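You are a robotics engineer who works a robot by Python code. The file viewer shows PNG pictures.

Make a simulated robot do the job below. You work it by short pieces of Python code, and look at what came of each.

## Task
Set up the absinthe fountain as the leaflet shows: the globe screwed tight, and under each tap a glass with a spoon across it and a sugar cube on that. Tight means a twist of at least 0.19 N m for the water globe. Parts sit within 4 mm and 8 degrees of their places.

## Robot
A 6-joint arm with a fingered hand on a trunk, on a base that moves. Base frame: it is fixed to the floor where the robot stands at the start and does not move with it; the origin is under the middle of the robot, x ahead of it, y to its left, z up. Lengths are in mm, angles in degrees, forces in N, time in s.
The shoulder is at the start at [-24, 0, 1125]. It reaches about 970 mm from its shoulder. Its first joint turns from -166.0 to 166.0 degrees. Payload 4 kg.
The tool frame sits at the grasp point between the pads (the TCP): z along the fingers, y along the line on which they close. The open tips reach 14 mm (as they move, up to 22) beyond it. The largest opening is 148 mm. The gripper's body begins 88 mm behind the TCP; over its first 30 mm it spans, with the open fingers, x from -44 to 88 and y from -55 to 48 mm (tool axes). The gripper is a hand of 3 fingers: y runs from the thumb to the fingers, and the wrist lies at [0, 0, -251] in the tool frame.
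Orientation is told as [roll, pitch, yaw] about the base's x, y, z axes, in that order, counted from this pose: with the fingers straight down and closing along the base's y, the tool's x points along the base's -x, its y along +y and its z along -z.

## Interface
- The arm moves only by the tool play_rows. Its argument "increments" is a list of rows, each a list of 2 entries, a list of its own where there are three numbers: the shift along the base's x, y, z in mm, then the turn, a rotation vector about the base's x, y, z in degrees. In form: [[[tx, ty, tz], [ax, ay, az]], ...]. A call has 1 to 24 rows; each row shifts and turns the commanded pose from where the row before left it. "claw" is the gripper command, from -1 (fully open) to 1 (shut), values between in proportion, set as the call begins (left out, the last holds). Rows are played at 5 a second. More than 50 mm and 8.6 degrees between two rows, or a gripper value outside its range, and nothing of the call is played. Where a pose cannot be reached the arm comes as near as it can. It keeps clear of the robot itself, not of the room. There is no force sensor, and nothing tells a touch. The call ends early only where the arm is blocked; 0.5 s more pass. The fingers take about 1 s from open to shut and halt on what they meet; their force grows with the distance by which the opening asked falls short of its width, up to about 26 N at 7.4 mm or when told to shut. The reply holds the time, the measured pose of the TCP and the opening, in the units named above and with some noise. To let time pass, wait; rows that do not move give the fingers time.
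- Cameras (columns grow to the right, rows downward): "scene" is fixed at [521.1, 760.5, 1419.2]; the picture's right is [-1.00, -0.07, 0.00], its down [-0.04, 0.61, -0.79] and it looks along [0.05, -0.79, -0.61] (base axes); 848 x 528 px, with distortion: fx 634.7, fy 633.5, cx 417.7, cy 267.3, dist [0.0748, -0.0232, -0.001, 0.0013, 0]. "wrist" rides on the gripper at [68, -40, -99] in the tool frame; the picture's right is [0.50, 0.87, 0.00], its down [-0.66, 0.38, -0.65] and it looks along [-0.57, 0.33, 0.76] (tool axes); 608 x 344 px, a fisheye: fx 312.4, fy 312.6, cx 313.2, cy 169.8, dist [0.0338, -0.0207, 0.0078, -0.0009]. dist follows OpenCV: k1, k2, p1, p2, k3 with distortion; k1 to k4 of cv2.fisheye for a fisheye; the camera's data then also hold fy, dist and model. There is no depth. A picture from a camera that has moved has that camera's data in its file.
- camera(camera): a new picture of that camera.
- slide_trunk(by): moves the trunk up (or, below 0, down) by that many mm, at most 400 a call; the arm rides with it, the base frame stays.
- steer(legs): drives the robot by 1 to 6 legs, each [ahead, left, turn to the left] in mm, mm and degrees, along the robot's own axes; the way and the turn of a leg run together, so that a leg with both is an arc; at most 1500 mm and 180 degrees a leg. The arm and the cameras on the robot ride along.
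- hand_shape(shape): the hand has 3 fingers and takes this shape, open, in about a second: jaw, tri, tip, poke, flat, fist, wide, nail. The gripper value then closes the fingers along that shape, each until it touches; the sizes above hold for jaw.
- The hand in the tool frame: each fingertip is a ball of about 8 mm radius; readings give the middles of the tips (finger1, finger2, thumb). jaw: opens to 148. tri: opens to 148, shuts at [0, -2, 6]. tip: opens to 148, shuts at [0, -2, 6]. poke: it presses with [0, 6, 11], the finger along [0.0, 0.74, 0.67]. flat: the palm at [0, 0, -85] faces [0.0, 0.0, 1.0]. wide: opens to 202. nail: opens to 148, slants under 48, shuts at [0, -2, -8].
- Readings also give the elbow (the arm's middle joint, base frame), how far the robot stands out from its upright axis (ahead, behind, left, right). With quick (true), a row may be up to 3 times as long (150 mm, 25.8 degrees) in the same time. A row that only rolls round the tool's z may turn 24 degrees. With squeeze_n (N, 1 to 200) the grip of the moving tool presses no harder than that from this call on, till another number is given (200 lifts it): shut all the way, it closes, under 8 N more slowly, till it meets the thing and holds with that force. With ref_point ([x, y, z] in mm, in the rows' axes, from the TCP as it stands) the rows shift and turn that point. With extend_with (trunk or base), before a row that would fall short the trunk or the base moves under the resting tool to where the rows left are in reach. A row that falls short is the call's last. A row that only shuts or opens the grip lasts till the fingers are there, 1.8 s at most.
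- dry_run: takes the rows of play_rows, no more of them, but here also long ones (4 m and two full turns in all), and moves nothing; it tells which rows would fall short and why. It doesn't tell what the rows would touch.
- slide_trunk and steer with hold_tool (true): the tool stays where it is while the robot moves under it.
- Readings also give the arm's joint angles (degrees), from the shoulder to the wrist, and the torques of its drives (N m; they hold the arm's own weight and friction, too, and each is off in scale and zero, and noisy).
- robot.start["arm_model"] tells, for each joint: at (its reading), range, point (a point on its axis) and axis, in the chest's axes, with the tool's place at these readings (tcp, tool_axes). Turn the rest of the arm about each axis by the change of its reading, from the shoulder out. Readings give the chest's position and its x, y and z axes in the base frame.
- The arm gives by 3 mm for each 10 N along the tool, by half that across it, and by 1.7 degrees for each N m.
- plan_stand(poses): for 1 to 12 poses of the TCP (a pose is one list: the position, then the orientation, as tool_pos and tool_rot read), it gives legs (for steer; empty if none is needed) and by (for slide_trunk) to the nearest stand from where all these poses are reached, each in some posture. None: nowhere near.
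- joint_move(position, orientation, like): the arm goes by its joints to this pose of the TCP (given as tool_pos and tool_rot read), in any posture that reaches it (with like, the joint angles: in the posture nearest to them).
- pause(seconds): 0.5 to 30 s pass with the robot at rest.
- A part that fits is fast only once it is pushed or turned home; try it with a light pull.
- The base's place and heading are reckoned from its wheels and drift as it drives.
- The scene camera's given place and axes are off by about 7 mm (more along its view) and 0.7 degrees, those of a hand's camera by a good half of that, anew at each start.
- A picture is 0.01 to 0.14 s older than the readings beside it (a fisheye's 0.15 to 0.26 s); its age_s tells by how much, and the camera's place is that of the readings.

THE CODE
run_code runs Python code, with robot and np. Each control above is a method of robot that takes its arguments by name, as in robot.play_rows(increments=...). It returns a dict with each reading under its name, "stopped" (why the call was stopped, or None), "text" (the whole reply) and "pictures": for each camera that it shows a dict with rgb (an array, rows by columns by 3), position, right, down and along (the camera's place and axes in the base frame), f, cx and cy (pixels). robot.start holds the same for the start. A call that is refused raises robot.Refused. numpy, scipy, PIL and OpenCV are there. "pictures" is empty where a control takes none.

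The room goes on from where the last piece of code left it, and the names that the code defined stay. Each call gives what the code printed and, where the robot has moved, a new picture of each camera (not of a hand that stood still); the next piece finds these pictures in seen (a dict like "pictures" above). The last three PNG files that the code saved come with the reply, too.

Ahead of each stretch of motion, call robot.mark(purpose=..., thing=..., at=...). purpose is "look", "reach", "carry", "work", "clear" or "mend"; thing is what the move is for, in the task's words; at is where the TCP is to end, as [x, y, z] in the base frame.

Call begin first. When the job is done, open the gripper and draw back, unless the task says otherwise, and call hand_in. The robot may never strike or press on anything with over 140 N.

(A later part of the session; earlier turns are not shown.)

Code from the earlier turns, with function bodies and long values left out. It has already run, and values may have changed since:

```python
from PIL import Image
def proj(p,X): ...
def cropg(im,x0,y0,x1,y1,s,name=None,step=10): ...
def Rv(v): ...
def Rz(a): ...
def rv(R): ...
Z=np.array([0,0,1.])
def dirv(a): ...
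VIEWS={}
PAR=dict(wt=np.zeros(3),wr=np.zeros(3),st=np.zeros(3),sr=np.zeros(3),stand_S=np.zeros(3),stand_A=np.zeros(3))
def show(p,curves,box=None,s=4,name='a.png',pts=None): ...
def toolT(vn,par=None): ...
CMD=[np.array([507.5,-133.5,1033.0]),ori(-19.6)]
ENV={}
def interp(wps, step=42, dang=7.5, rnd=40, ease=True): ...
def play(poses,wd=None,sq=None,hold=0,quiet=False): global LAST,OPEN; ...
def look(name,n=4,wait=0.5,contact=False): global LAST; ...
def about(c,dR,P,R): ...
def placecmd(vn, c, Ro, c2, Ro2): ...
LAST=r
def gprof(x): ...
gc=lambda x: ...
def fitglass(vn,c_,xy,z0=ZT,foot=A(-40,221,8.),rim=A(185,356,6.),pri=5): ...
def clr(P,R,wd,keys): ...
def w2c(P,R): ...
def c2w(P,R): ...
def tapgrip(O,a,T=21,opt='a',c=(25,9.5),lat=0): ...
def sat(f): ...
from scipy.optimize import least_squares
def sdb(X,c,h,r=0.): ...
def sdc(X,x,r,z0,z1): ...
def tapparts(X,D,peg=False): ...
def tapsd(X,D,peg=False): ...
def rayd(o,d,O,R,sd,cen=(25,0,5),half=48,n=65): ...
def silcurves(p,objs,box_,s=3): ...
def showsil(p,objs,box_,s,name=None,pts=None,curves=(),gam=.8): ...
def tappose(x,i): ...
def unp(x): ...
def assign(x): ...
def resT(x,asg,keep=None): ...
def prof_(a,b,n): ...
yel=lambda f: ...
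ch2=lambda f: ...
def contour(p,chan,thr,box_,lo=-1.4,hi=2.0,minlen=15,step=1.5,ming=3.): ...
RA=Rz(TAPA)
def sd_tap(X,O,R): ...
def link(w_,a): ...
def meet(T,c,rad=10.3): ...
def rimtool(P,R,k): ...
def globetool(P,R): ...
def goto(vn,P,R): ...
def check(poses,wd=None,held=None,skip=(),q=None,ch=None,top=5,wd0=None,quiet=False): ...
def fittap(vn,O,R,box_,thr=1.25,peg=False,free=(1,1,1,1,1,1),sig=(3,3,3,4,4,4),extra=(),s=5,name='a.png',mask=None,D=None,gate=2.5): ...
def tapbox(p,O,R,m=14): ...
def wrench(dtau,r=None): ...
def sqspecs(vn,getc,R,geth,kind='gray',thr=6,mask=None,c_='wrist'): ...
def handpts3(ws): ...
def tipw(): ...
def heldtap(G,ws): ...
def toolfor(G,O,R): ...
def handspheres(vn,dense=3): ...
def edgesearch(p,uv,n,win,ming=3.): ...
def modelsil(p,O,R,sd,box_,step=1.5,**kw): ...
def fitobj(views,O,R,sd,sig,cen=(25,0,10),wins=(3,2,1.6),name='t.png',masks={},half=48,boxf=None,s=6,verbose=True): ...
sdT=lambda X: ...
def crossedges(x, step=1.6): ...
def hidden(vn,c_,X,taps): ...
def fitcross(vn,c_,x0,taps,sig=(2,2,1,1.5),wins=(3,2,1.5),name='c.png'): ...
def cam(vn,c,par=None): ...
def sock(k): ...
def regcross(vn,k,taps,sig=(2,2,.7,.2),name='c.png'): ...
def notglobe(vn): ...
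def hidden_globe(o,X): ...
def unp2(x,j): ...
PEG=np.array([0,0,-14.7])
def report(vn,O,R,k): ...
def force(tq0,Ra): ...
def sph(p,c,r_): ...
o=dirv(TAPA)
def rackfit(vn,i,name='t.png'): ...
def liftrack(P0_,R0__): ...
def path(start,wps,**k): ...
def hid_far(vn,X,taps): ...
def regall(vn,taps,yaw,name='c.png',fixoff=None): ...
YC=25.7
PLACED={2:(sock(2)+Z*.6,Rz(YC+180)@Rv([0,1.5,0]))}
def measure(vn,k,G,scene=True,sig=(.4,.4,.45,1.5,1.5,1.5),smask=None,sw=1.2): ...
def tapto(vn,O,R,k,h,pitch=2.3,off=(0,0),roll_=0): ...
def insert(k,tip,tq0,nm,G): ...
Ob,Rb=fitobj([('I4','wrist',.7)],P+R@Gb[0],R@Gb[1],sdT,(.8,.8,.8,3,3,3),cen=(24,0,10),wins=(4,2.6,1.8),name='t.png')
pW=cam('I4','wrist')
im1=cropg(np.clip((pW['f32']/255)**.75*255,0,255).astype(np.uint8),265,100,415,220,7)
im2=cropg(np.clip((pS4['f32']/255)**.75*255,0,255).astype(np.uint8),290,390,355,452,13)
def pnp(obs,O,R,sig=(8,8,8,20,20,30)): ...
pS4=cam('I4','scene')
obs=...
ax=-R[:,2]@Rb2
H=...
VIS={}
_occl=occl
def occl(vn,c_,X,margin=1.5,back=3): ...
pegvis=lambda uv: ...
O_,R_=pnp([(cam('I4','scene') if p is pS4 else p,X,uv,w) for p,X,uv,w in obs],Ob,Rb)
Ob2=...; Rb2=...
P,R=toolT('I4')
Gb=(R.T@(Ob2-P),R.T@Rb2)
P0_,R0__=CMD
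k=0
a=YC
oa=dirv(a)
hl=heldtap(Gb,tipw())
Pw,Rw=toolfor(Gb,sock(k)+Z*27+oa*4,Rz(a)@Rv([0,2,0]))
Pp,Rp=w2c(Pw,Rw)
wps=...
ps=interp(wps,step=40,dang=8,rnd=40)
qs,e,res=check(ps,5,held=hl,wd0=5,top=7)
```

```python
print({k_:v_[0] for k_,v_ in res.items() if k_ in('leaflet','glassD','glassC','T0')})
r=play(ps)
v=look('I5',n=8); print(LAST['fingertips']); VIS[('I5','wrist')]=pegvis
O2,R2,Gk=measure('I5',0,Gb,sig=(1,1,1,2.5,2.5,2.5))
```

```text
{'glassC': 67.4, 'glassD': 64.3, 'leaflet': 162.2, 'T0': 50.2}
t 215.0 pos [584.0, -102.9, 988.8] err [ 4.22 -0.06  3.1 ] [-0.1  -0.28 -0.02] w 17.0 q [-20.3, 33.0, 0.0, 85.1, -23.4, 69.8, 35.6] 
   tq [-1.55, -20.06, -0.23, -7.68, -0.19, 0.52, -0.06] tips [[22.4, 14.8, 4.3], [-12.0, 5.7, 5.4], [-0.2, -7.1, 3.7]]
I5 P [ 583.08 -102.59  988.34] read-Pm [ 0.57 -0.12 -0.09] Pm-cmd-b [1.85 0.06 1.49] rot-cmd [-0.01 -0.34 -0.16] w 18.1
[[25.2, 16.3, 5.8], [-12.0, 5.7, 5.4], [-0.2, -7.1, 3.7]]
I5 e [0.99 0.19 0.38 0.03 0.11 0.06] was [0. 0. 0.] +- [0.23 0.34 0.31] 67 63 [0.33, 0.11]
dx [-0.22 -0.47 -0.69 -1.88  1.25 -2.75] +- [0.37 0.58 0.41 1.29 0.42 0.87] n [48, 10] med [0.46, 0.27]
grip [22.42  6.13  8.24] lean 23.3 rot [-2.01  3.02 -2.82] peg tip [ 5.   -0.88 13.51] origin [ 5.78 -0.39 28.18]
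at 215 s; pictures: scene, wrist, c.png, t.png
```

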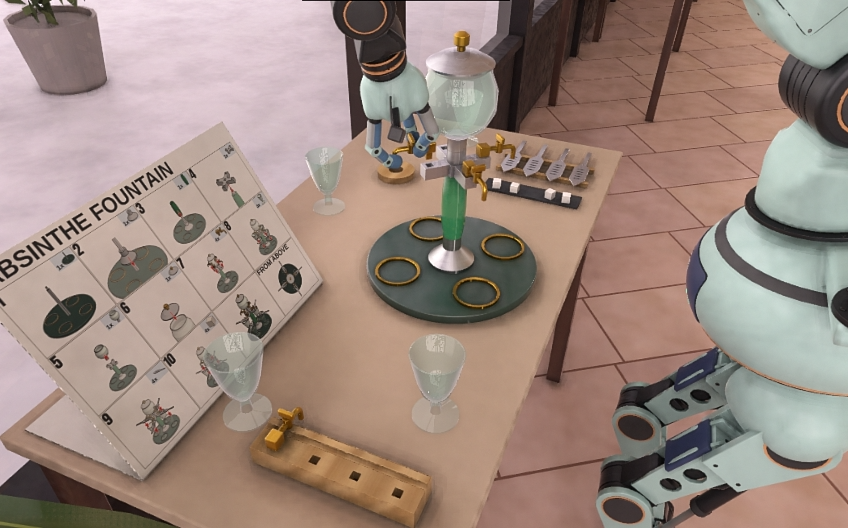

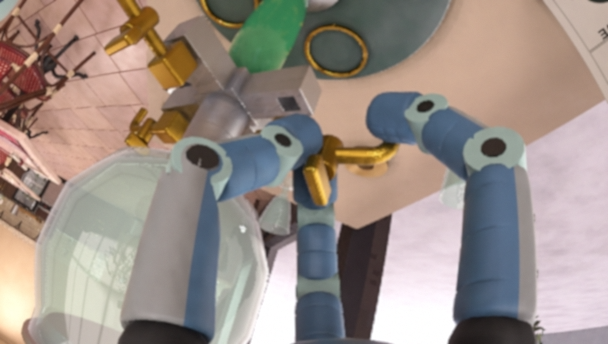

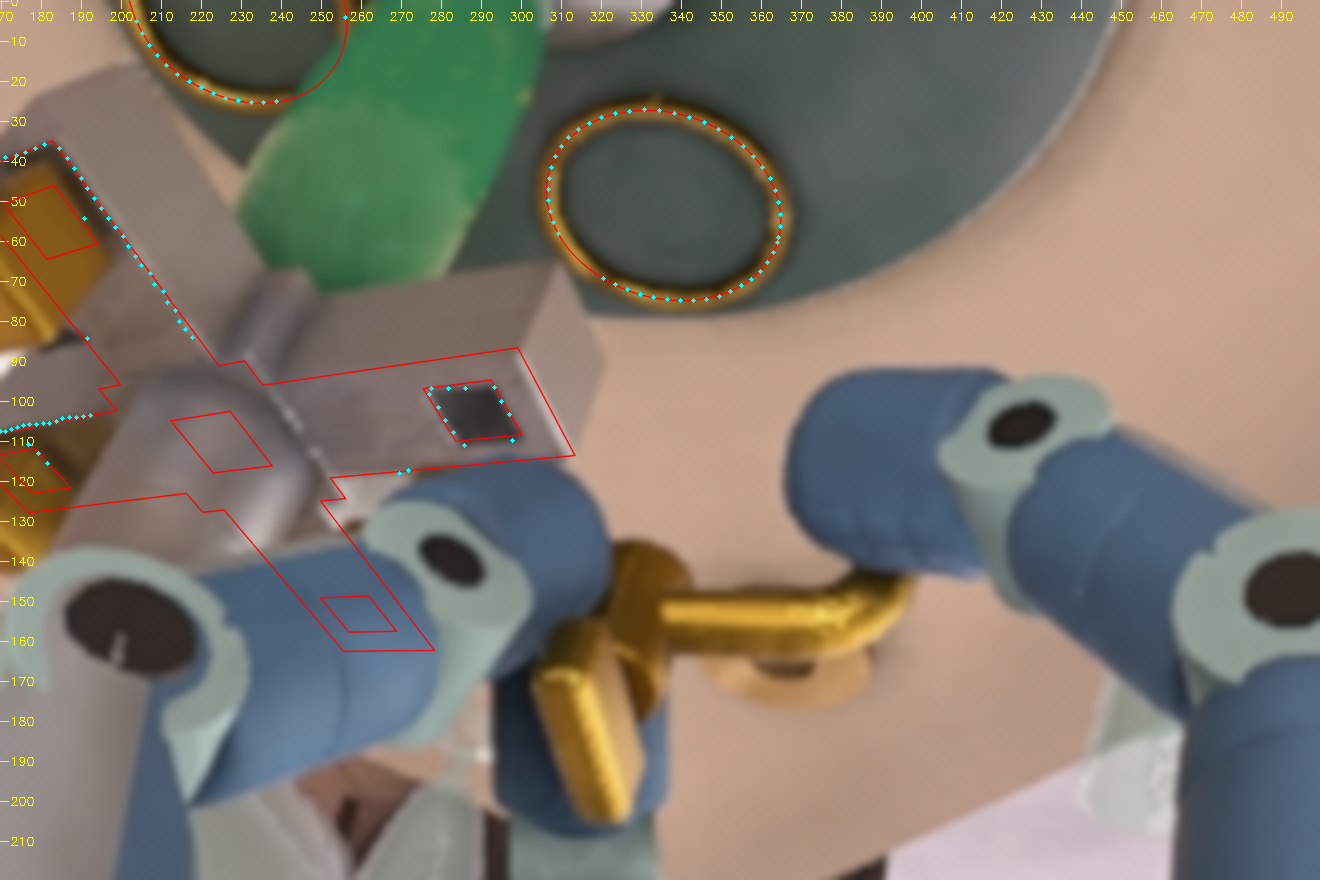

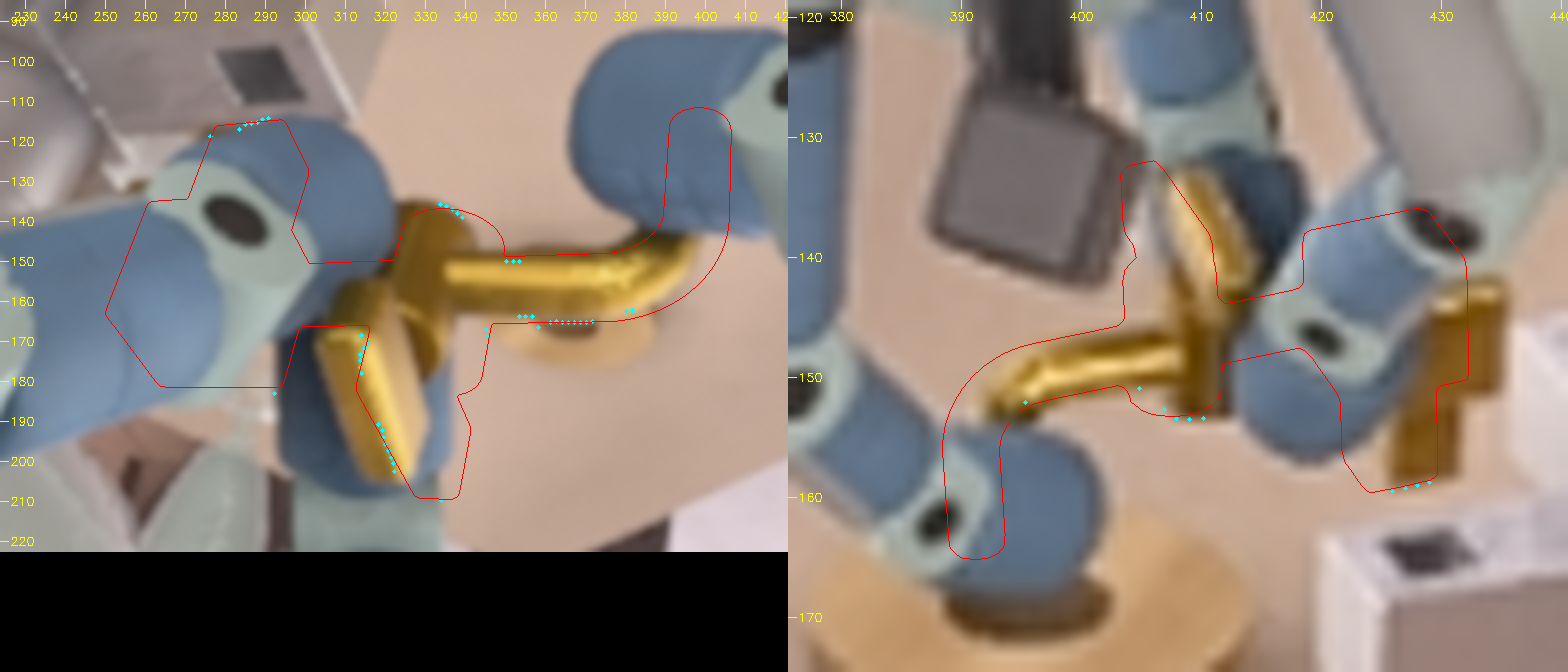

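```python
v=look('I6',n=8); print(LAST['fingertips'],LAST['clock'])
d=VIEWS['I6']['wrist']['f32']-VIEWS['I5']['wrist']['f32']
im0=cropg(np.clip(128+d*2,0,255).astype(np.uint8),265,85,440,220,5)
pW=cam('I6','wrist'); pS4=cam('I6','scene')
im1=cropg(np.clip((pW['f32']/255)**.75*255,0,255).astype(np.uint8),255,85,420,220,6); im2=cropg(np.clip((pS4['f32']/255)**.85*255,0,255).astype(np.uint8),380,120,445,180,13)
H=max(im1.shape[0],im2.shape[0]); Image.fromarray(np.hstack([np.pad(i,((0,H-i.shape[0]),(0,0),(0,0))) for i in (im1,im2)])).save('a.png'); Image.fromarray(im0).save('b.png')
```

```text
I6 P [ 583.07 -102.56  988.35] read-Pm [ 0.58 -0.07 -0.1 ] Pm-cmd-b [1.84 0.11 1.5 ] rot-cmd [-0.01 -0.34 -0.17] w 18.2
[[25.5, 15.8, 3.6], [-12.0, 5.7, 5.4], [0.5, -7.4, 4.2]] 216.0
at 216 s; pictures: scene, wrist, a.png, b.png
```

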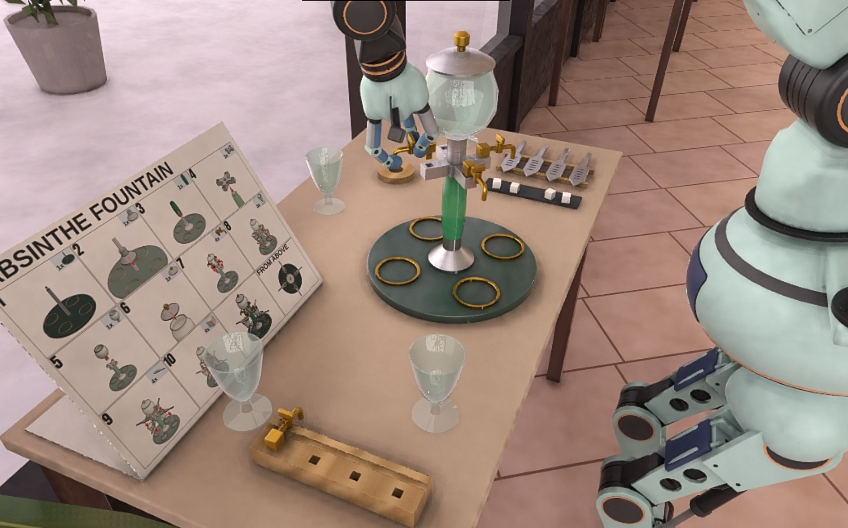

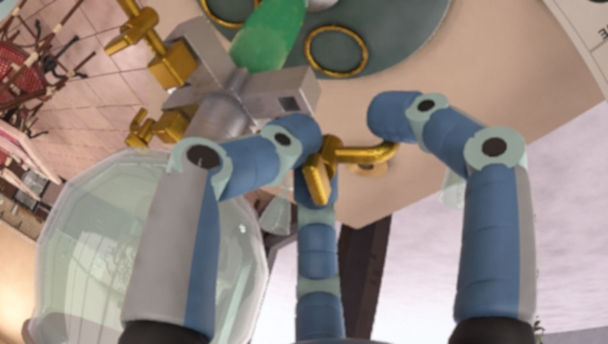

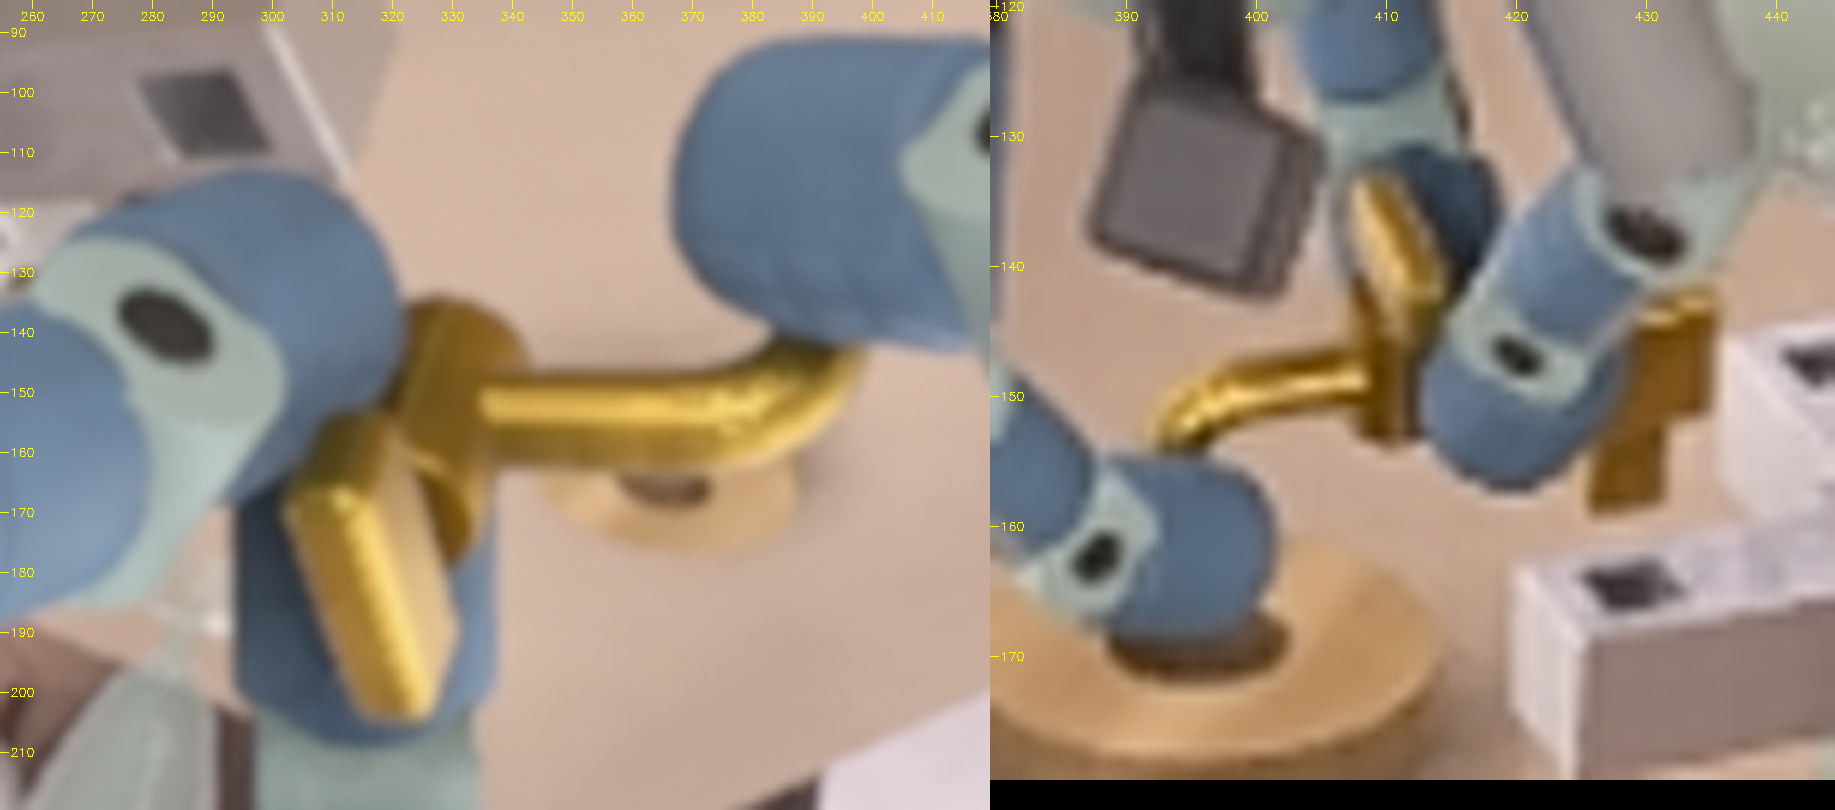

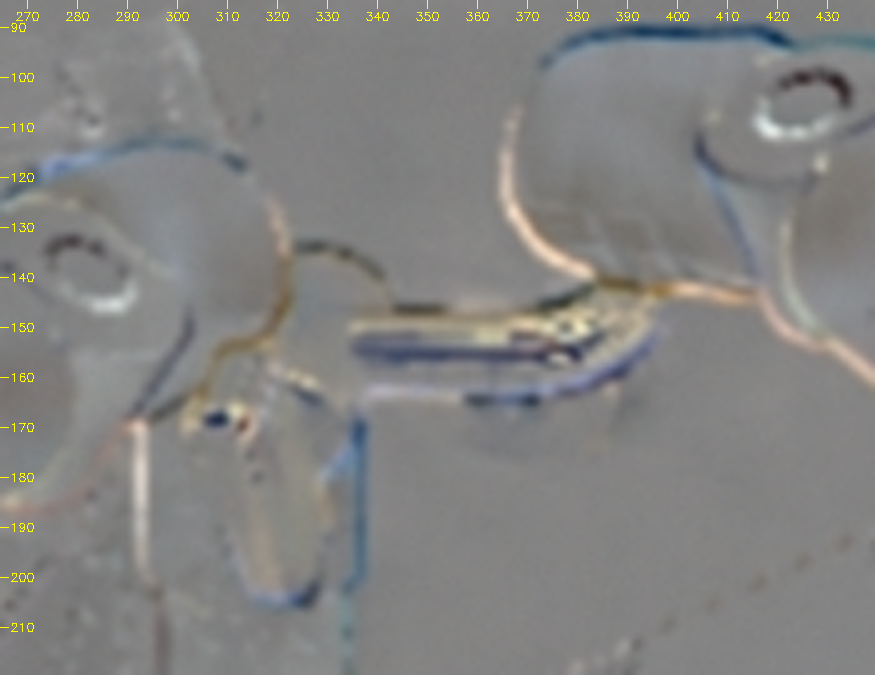

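```python
P,R=toolT('I6'); PAR['e_I6']=regall('I6',[(O2,R2)]+list(PLACED.values()),YC); pW=cam('I6','wrist'); pS4=cam('I6','scene')
obs=[(pW,(28,10.3,29),(307,169),.7),(pW,(28,-10.3,29),(321,204),.7),(pW,(34,0,9.3),(336,154),.5),(pW,(52.3,0,6.6),(388,152),.4),(pW,(28,0,2.5),(331,144),.4),
 (pS4,(28,-10.3,29),(408.7,133.7),1),(pS4,(28,10.3,29),(413,141),.7),(pS4,(-8,7.3,17),(435,143),1),(pS4,(-8,7.3,0),(434.6,151.3),1),(pS4,(-5,5,-14.7),(431.3,158),1),(pS4,(5,5,-14.7),(425.8,159),1),(pS4,(52.3,0,6.6),(394.5,151.5),.5)]
O_,R_=pnp(obs,O2,R2); P,R=toolT('I6')
O2,R2,Gk=measure('I6',0,(R.T@(O_-P),R.T@R_),sig=(1,1,1,2.5,2.5,2.5))
print('tips',((np.array(LAST['fingertips'])@R.T+P-O2)@R2).round(1).tolist())
ax=-R[:,2]@R2; print('hand axis in tap frame',ax,np.degrees(np.arccos(ax[2])),np.degrees(np.arctan2(ax[1],ax[0])))
for pitch in (0,3):
  for dz in (15,8,4,.7):
    Pq,Rq=toolfor(Gk,sock(0)+Z*dz,Rz(YC)@Rv([0,pitch,0])); H=handpts3(tipw()); X=H[:,:3]@Rq.T+Pq; d=ENV['globe'][0](X,*ENV['globe'][1:])-H[:,3]; print(pitch,dz,d.min().round(1),d.argmin(),globetool(Pq,Rq))
```

```text
I6 e [1.05 0.07 0.25 0.03 0.11 0.06] was [0. 0. 0.] +- [0.22 0.35 0.32] 67 63 [0.38, 0.14]
[ -3.06   2.43  -0.27 -10.25  -0.42  -1.68] [ 0.4 -0.2 -0.8  0.5  1.6  0.  -2.1 -0.9 -0.7 -0.  -0.4 -1.  -0.4  0.2 -0.2 -0.6 -0.4  0.1  0.   0.4 -0.7  0.5 -0.1  0.2]
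I6 e [1.03 0.04 0.24 0.03 0.11 0.06] was [1.05 0.07 0.25] +- [0.22 0.36 0.33] 67 63 [0.41, 0.14]
dx [ 0.11  0.12  0.16  0.67 -0.58 -0.62] +- [0.15 0.36 0.39 0.61 0.34 0.41] n [130, 24] med [0.18, 0.27]
grip [25.23  3.75  8.83] lean 23.3 rot [-11.68   2.14  -4.79] peg tip [ 2.37 -1.43 13.34] origin [ 3.04  1.52 27.72]
tips [[53.6, 11.6, 2.4], [21.7, -8.8, 11.1], [20.9, 9.3, 11.8]]
hand axis in tap frame [0.29 0.04 0.96] 17.144863823765583 8.140262513853752
0 15 -2.1 27 (array([-36.5, -33.3, -86. ]), np.float64(49.4))
0 8 -0.2 27 (array([-30.2, -27.7, -80.2]), np.float64(41.0))
0 4 1.3 27 (array([-31.2, -28.4, -84.1]), np.float64(42.2))
0 0.7 0.3 50 (array([-31.9, -29. , -87.2]), np.float64(43.1))
3 15 0.3 27 (array([-40.3, -37.4, -84.4]), np.float64(55.0))
3 8 2.1 27 (array([-42.1, -39. , -91. ]), np.float64(57.4))
3 4 3.5 27 (array([-34.9, -32.5, -82.9]), np.float64(47.7))
3 0.7 5.2 27 (array([-35.8, -33.2, -85.9]), np.float64(48.8))
at 216 s; pictures: c.png, t.png
```

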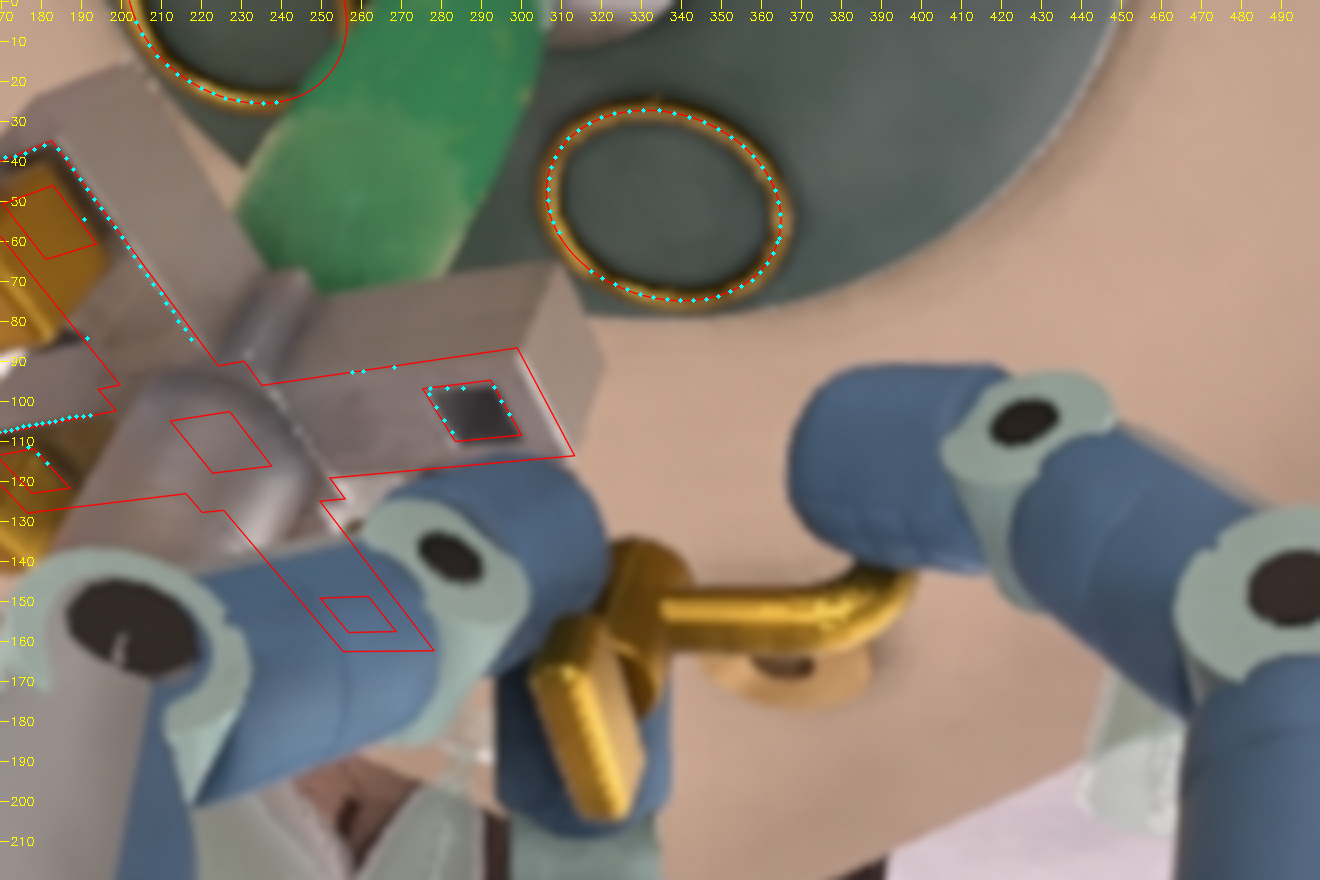

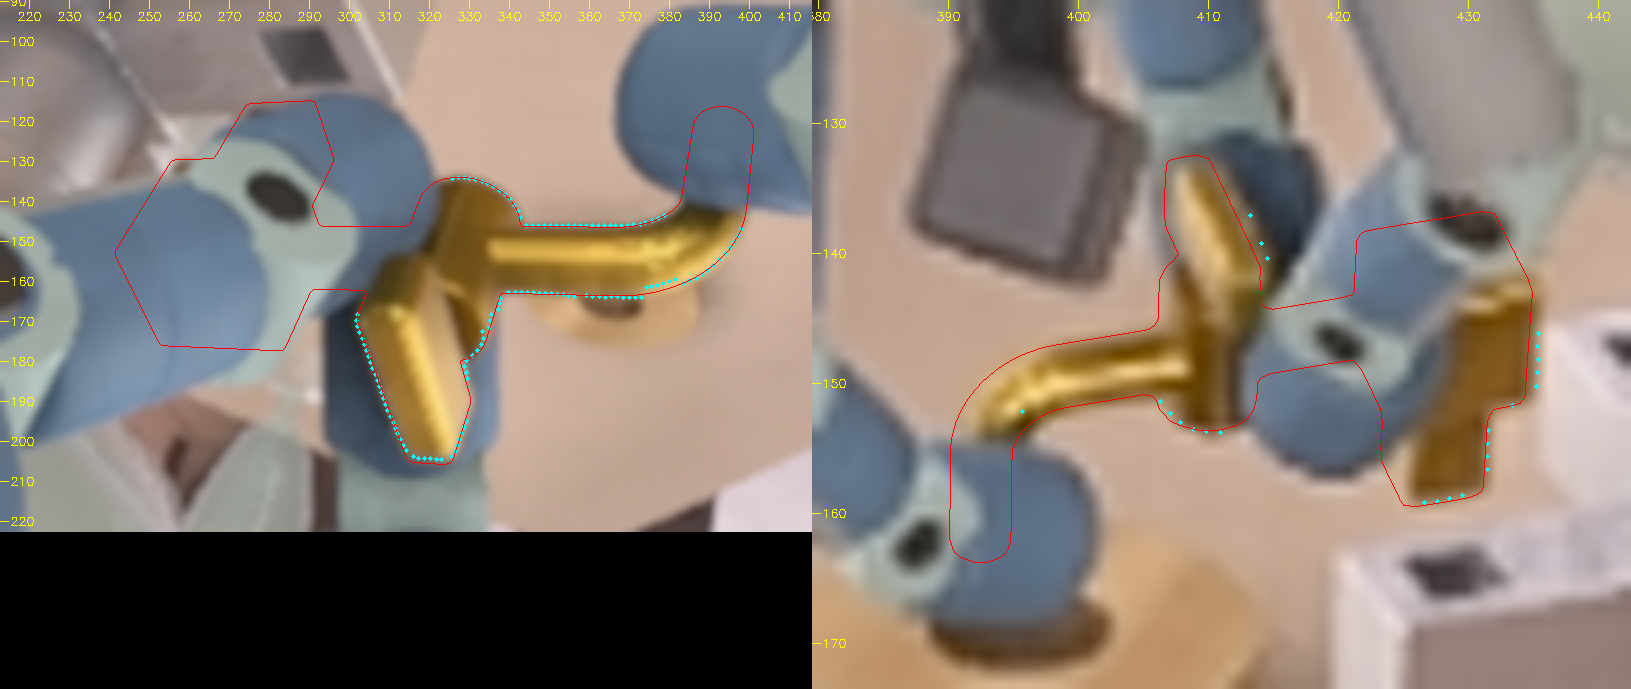

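```python
def tapto(vn,O,R,k,h,pitch=2.3,off=(0,0),roll_=0,yaw=0):
    R2=Rz(YC+90*k+yaw)@Rv([roll_,pitch,0]); return placecmd(vn,O+R@PEG,R,sock(k)+Rz(YC+90*k)@[off[0],off[1],h],R2)
def gclr(vn,Pc,Rc):
    P,R=toolT(vn); c0,cR=VIEWS[vn]['cmd']; Pq=P+Pc-c0; Rq=Rc@cR.T@R; H=handpts3(tipw()); X=H[:,:3]@Rq.T+Pq; d=ENV['globe'][0](X,*ENV['globe'][1:])-H[:,3]; return round(float(d.min()),1),int(d.argmin())
for pitch,ro,yw in [(3,0,0),(3.5,-2,0),(3.5,-2,-1.5),(4.5,-3,-1.5),(6,-4,-1.5)]:
    print(pitch,ro,yw,[gclr('I6',*tapto('I6',O2,R2,0,h,pitch,(0,0),ro,yw)) for h in (4,1.5,-3,-8,-14)])
# where is the thumb's knuckle really? overlay on both pictures
P,R=toolT('I6'); H=handpts3(tipw()); ims=[]
for c_,bx_,s_ in (('wrist',(100,100,340,300),4),('scene',(380,80,480,180),8)):
    p=cam('I6',c_); ims.append(show(p,[sph(p,R@H[i,:3]+P,H[i,3]) for i in (27,31,35,15,23)],bx_,s_,None))
Image.fromarray(np.hstack(ims)).save('a.png')
```

```text
3 0 0 [(-0.1, 27), (0.5, 27), (1.7, 27), (3.1, 27), (5.7, 27)]
3.5 -2 0 [(2.3, 27), (3.0, 27), (4.2, 27), (5.6, 27), (7.1, 50)]
3.5 -2 -1.5 [(3.1, 27), (3.7, 27), (4.9, 27), (6.3, 27), (7.1, 50)]
4.5 -3 -1.5 [(5.0, 27), (5.7, 27), (6.9, 27), (8.3, 27), (9.3, 50)]
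6 -4 -1.5 [(7.5, 27), (8.1, 27), (9.3, 27), (10.7, 27), (12.5, 50)]
at 216 s; pictures: a.png
```

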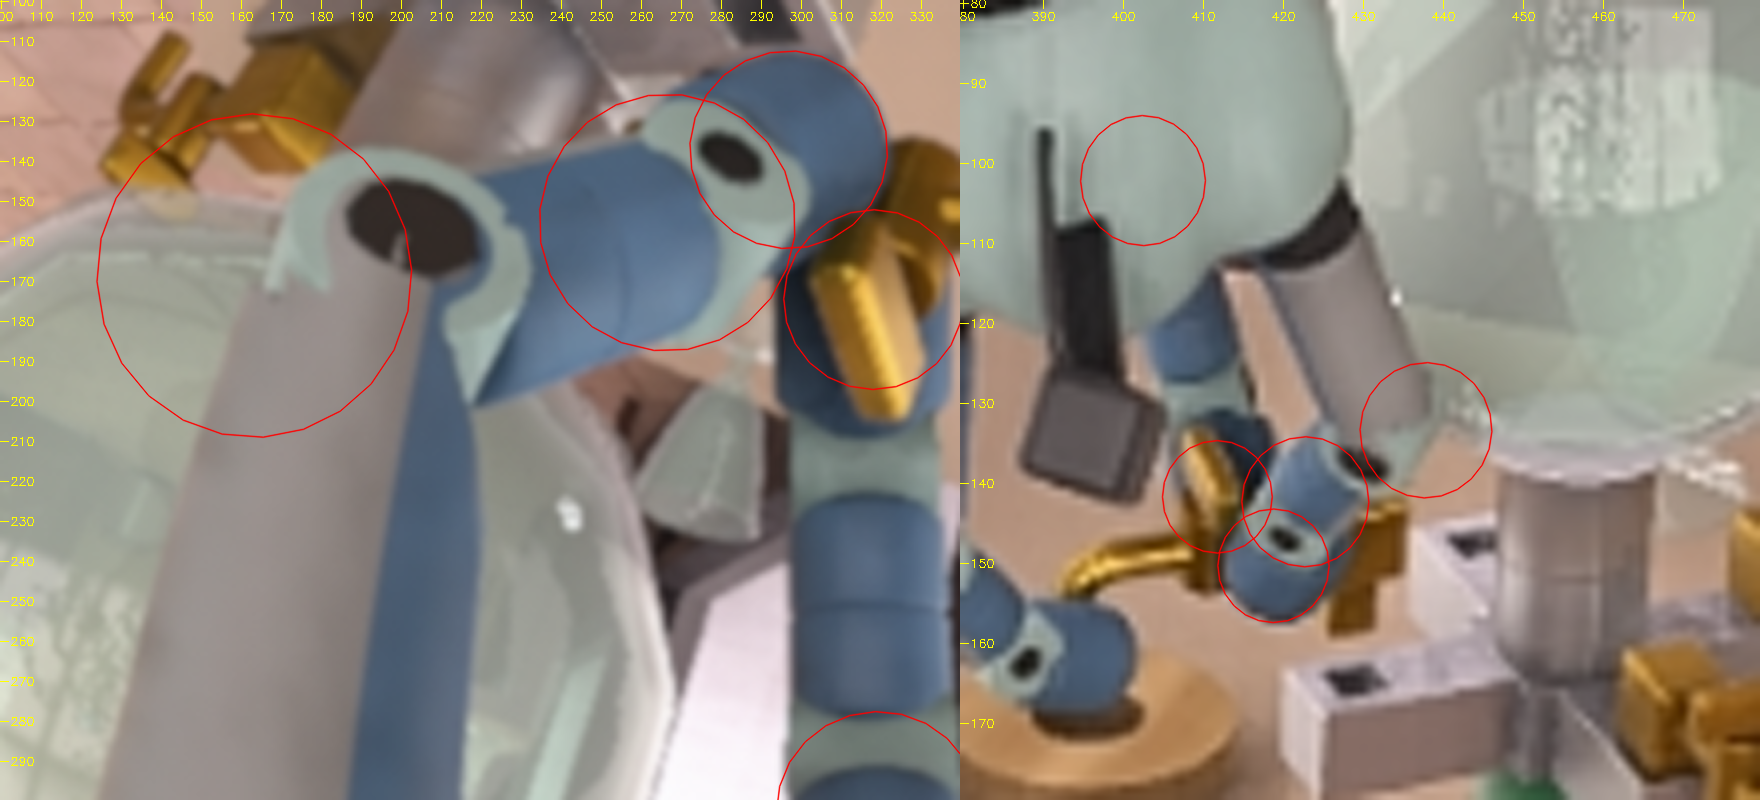

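```python
P1,R1_=tapto('I6',O2,R2,0,3.5,2.8,(0.3,0),-1,0); P0_,R0__=CMD; P,R=toolT('I6'); cpt=P0_+(O2+R2@PEG-P); dR=rv(R1_@R0__.T); Pe,_=about(cpt,Rv(dR),P0_,R0__); dP=P1-Pe; print(dR,dP)
ps=[]
for t_,u_ in [(.2,.15),(.5,.4),(.8,.7),(1,.92),(1,1)]:
    Pq,Rq=about(cpt,Rv(dR*t_),P0_,R0__); ps.append((Pq+dP*u_,Rq))
r=play(ps)
v=look('I7',n=8); print(LAST['fingertips']); tq0=np.array(LAST['joint torques'])
O2,R2,Gk=measure('I7',0,Gk,sig=(1,1,1,2.5,2.5,2.5))
```

```text
[9.43 5.29 4.52] [-2.48  0.4  -9.84]
t 217.5 pos [582.6, -105.0, 979.0] err [4.16 0.15 2.35] [-0.25 -0.21 -0.47] w 17.3 q [-16.9, 35.5, 0.0, 80.9, -15.3, 73.1, 21.6] 
   tq [-1.27, -21.17, -0.25, -7.6, -0.19, 0.39, -0.12] tips [[23.4, 14.8, 4.6], [-12.0, 5.7, 5.4], [-0.7, -7.5, 4.5]]
I7 P [ 581.38 -104.98  978.73] read-Pm [ 0.72  0.09 -0.04] Pm-cmd-b [ 1.34 -0.05  0.69] rot-cmd [-0.31 -0.31 -0.41] w 17.3
[[23.4, 14.8, 4.6], [-11.7, 5.2, 4.7], [-0.7, -7.5, 4.5]]
I7 e [ 1.16  0.6   0.87 -0.    0.09  0.05] was [0. 0. 0.] +- [0.24 0.33 0.34] 48 69 [0.21, 0.17]
dx [-0.36 -0.84 -1.05  1.67 -0.44 -1.02] +- [0.15 0.32 0.32 0.69 0.29 0.4 ] n [108, 49] med [0.26, 0.23]
grip [25.51  4.62  9.73] lean 20.3 rot [ 0.34  2.48 -1.27] peg tip [-0.    0.73  2.44] origin [ 0.63  0.64 17.13]
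at 218 s; pictures: scene, wrist, c.png, t.png
```

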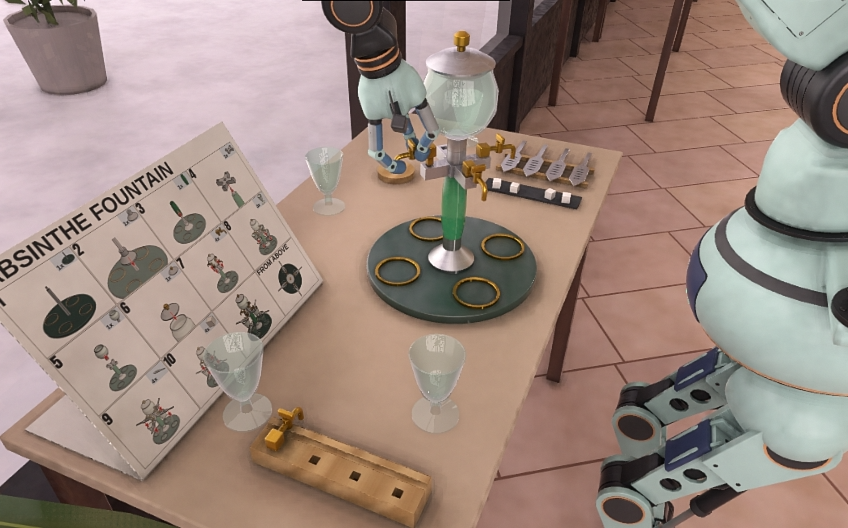

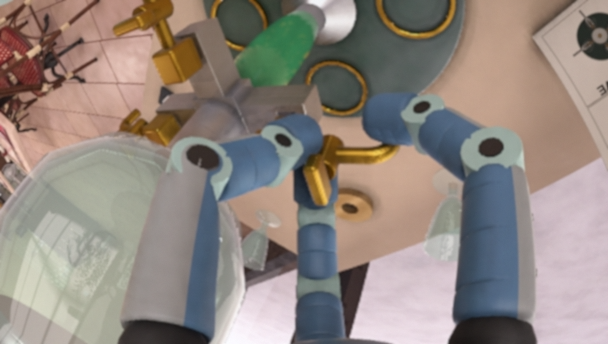

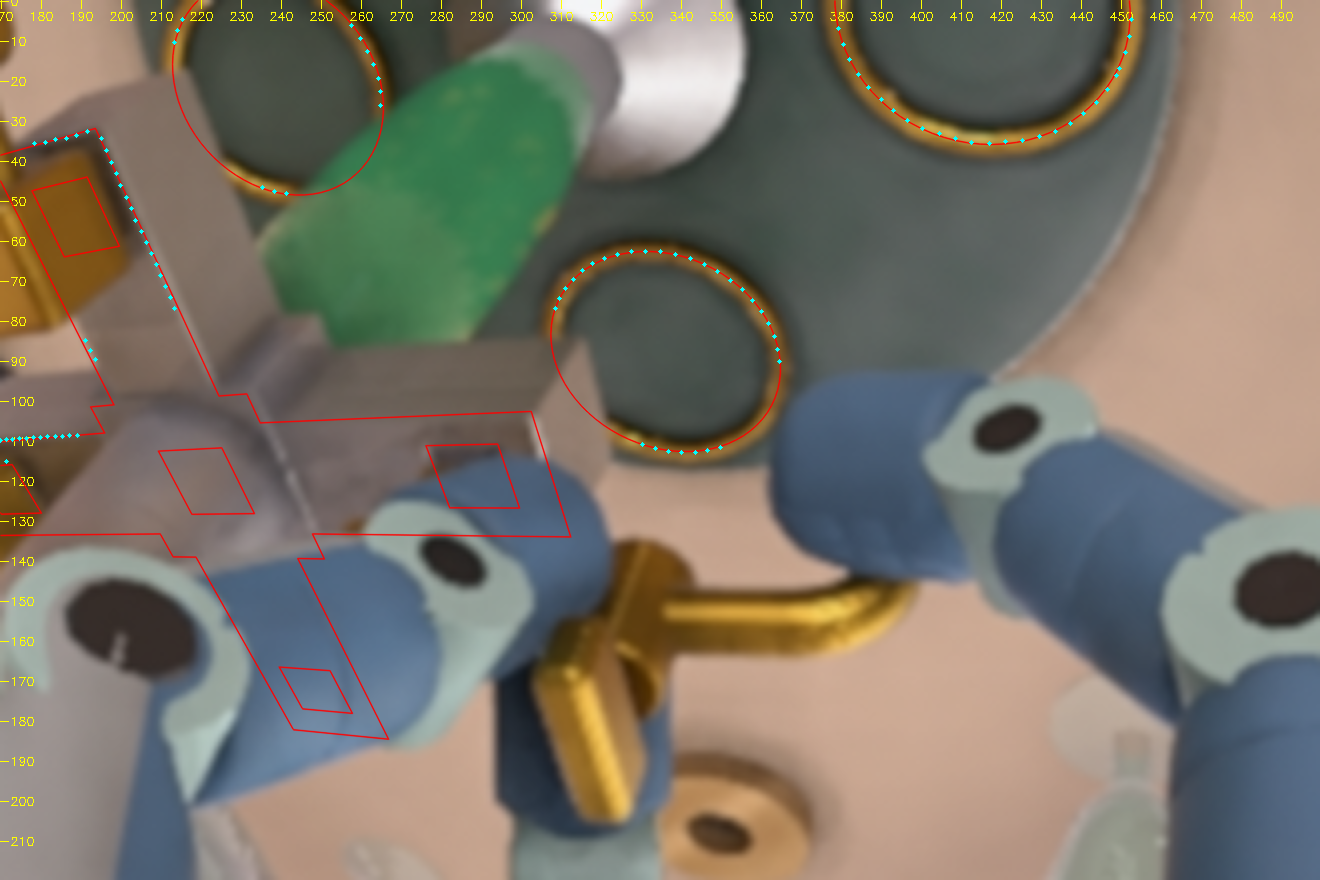

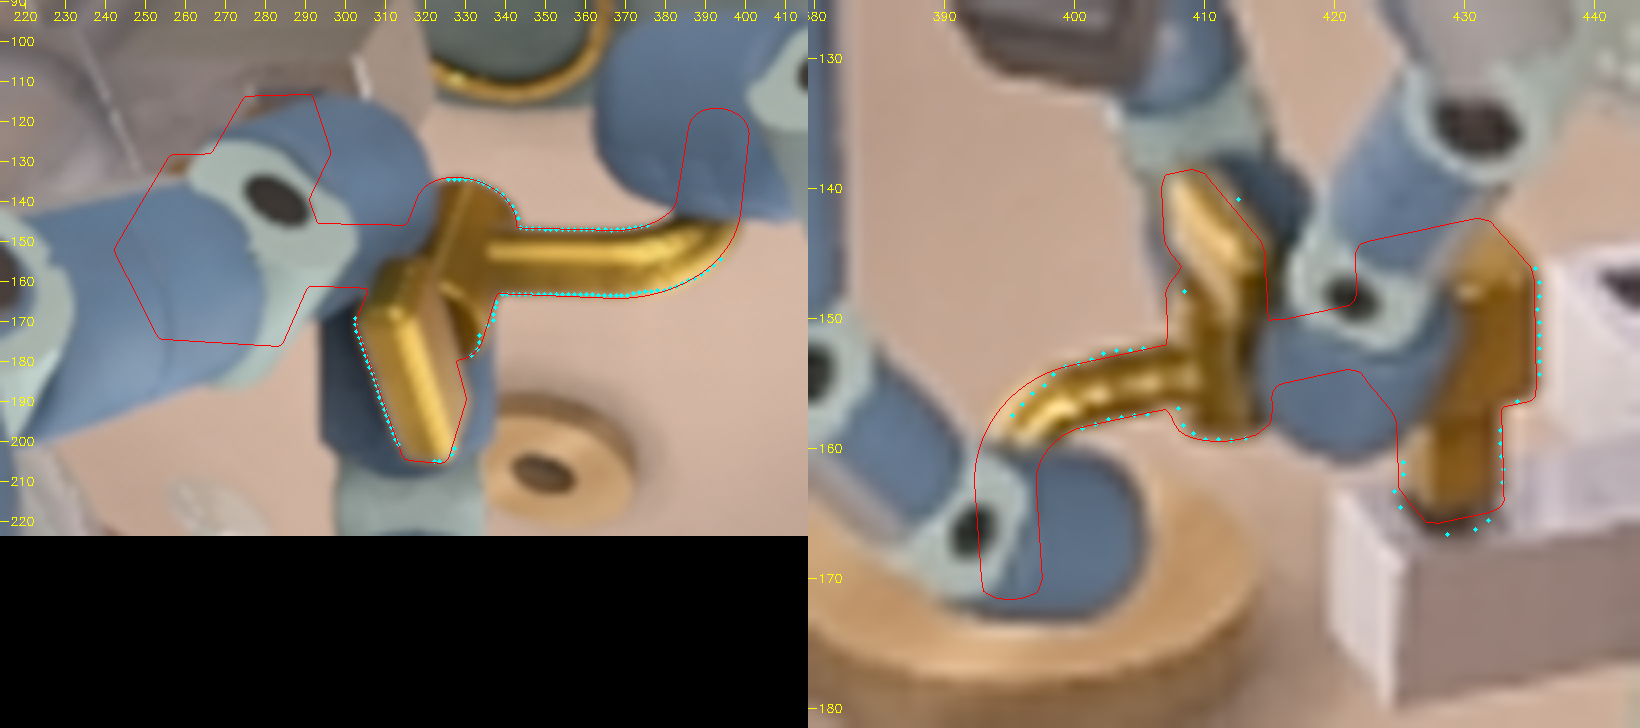

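```python
import inspect
tip=(O2+R2@PEG-sock(0))@Rz(YC); print(tip)
robot.mark(purpose='carry',thing='tap',at=[float(x) for x in CMD[0]-Z*15])
ok=insert(0,tip,tq0,'I8',Gk); print(ok)
```

```text
[-0.    0.73  2.44]
t 219.1 pos [582.3, -105.0, 972.5] err [3.61 0.67 1.8 ] [-0.25 -0.21 -0.47] w 17.8 q [-16.9, 36.0, 0.0, 81.1, -15.4, 72.4, 21.9] 
   tq [-0.74, -21.59, -0.38, -7.13, -0.12, 0.4, -0.08] tips [[23.4, 14.8, 4.6], [-11.7, 5.2, 4.7], [-0.7, -7.5, 4.5]]
force [-0.97  0.51  0.59]
t 220.2 pos [582.1, -105.0, 963.2] err [3.41 0.67 1.  ] [-0.27 -0.31 -0.45] w 17.3 q [-16.8, 36.7, 0.0, 81.4, -15.5, 71.5, 22.0] 
   tq [-0.84, -21.12, -0.66, -7.25, -0.16, 0.29, -0.07] tips [[23.4, 14.8, 4.6], [-11.7, 5.2, 4.7], [-0.7, -7.5, 4.5]]
force [-0.4   0.24 -0.09]
t 221.1 pos [581.3, -104.9, 961.4] err [2.61 0.77 3.7 ] [-0.27 -0.31 -0.45] w 16.9 q [-16.8, 37.0, 0.0, 81.4, -15.6, 71.1, 22.1] 
   tq [-0.8, -19.41, -0.64, -6.55, 0.01, 0.35, -0.12] tips [[22.7, 14.5, 3.3], [-11.7, 5.2, 4.7], [-0.7, -7.5, 4.5]]
force [-0.75  0.52 -2.59]
I8c P [ 581.08 -105.51  960.84] read-Pm [0.22 0.61 0.56] Pm-cmd-b [ 0.39 -0.03  1.54] rot-cmd [-0.37 -0.26 -0.44] w 16.9
I8c e [ 1.03  0.16  1.07  0.05 -0.08  0.06] was [0. 0. 0.] +- [0.2  0.22 0.18] 39 91 [0.28, 0.18]
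dx [ 0.13 -0.25  0.22  0.31  0.53  0.46] +- [0.13 0.25 0.26 0.64 0.31 0.41] n [111, 26] med [0.25, 0.15]
grip [25.42  4.86  9.5 ] lean 20.2 rot [ 0.6   2.9  -0.83] peg tip [ -0.85  -0.29 -14.86] origin [-0.1  -0.45 -0.18]
True
at 221 s; pictures: scene, wrist, c.png, t.png
```

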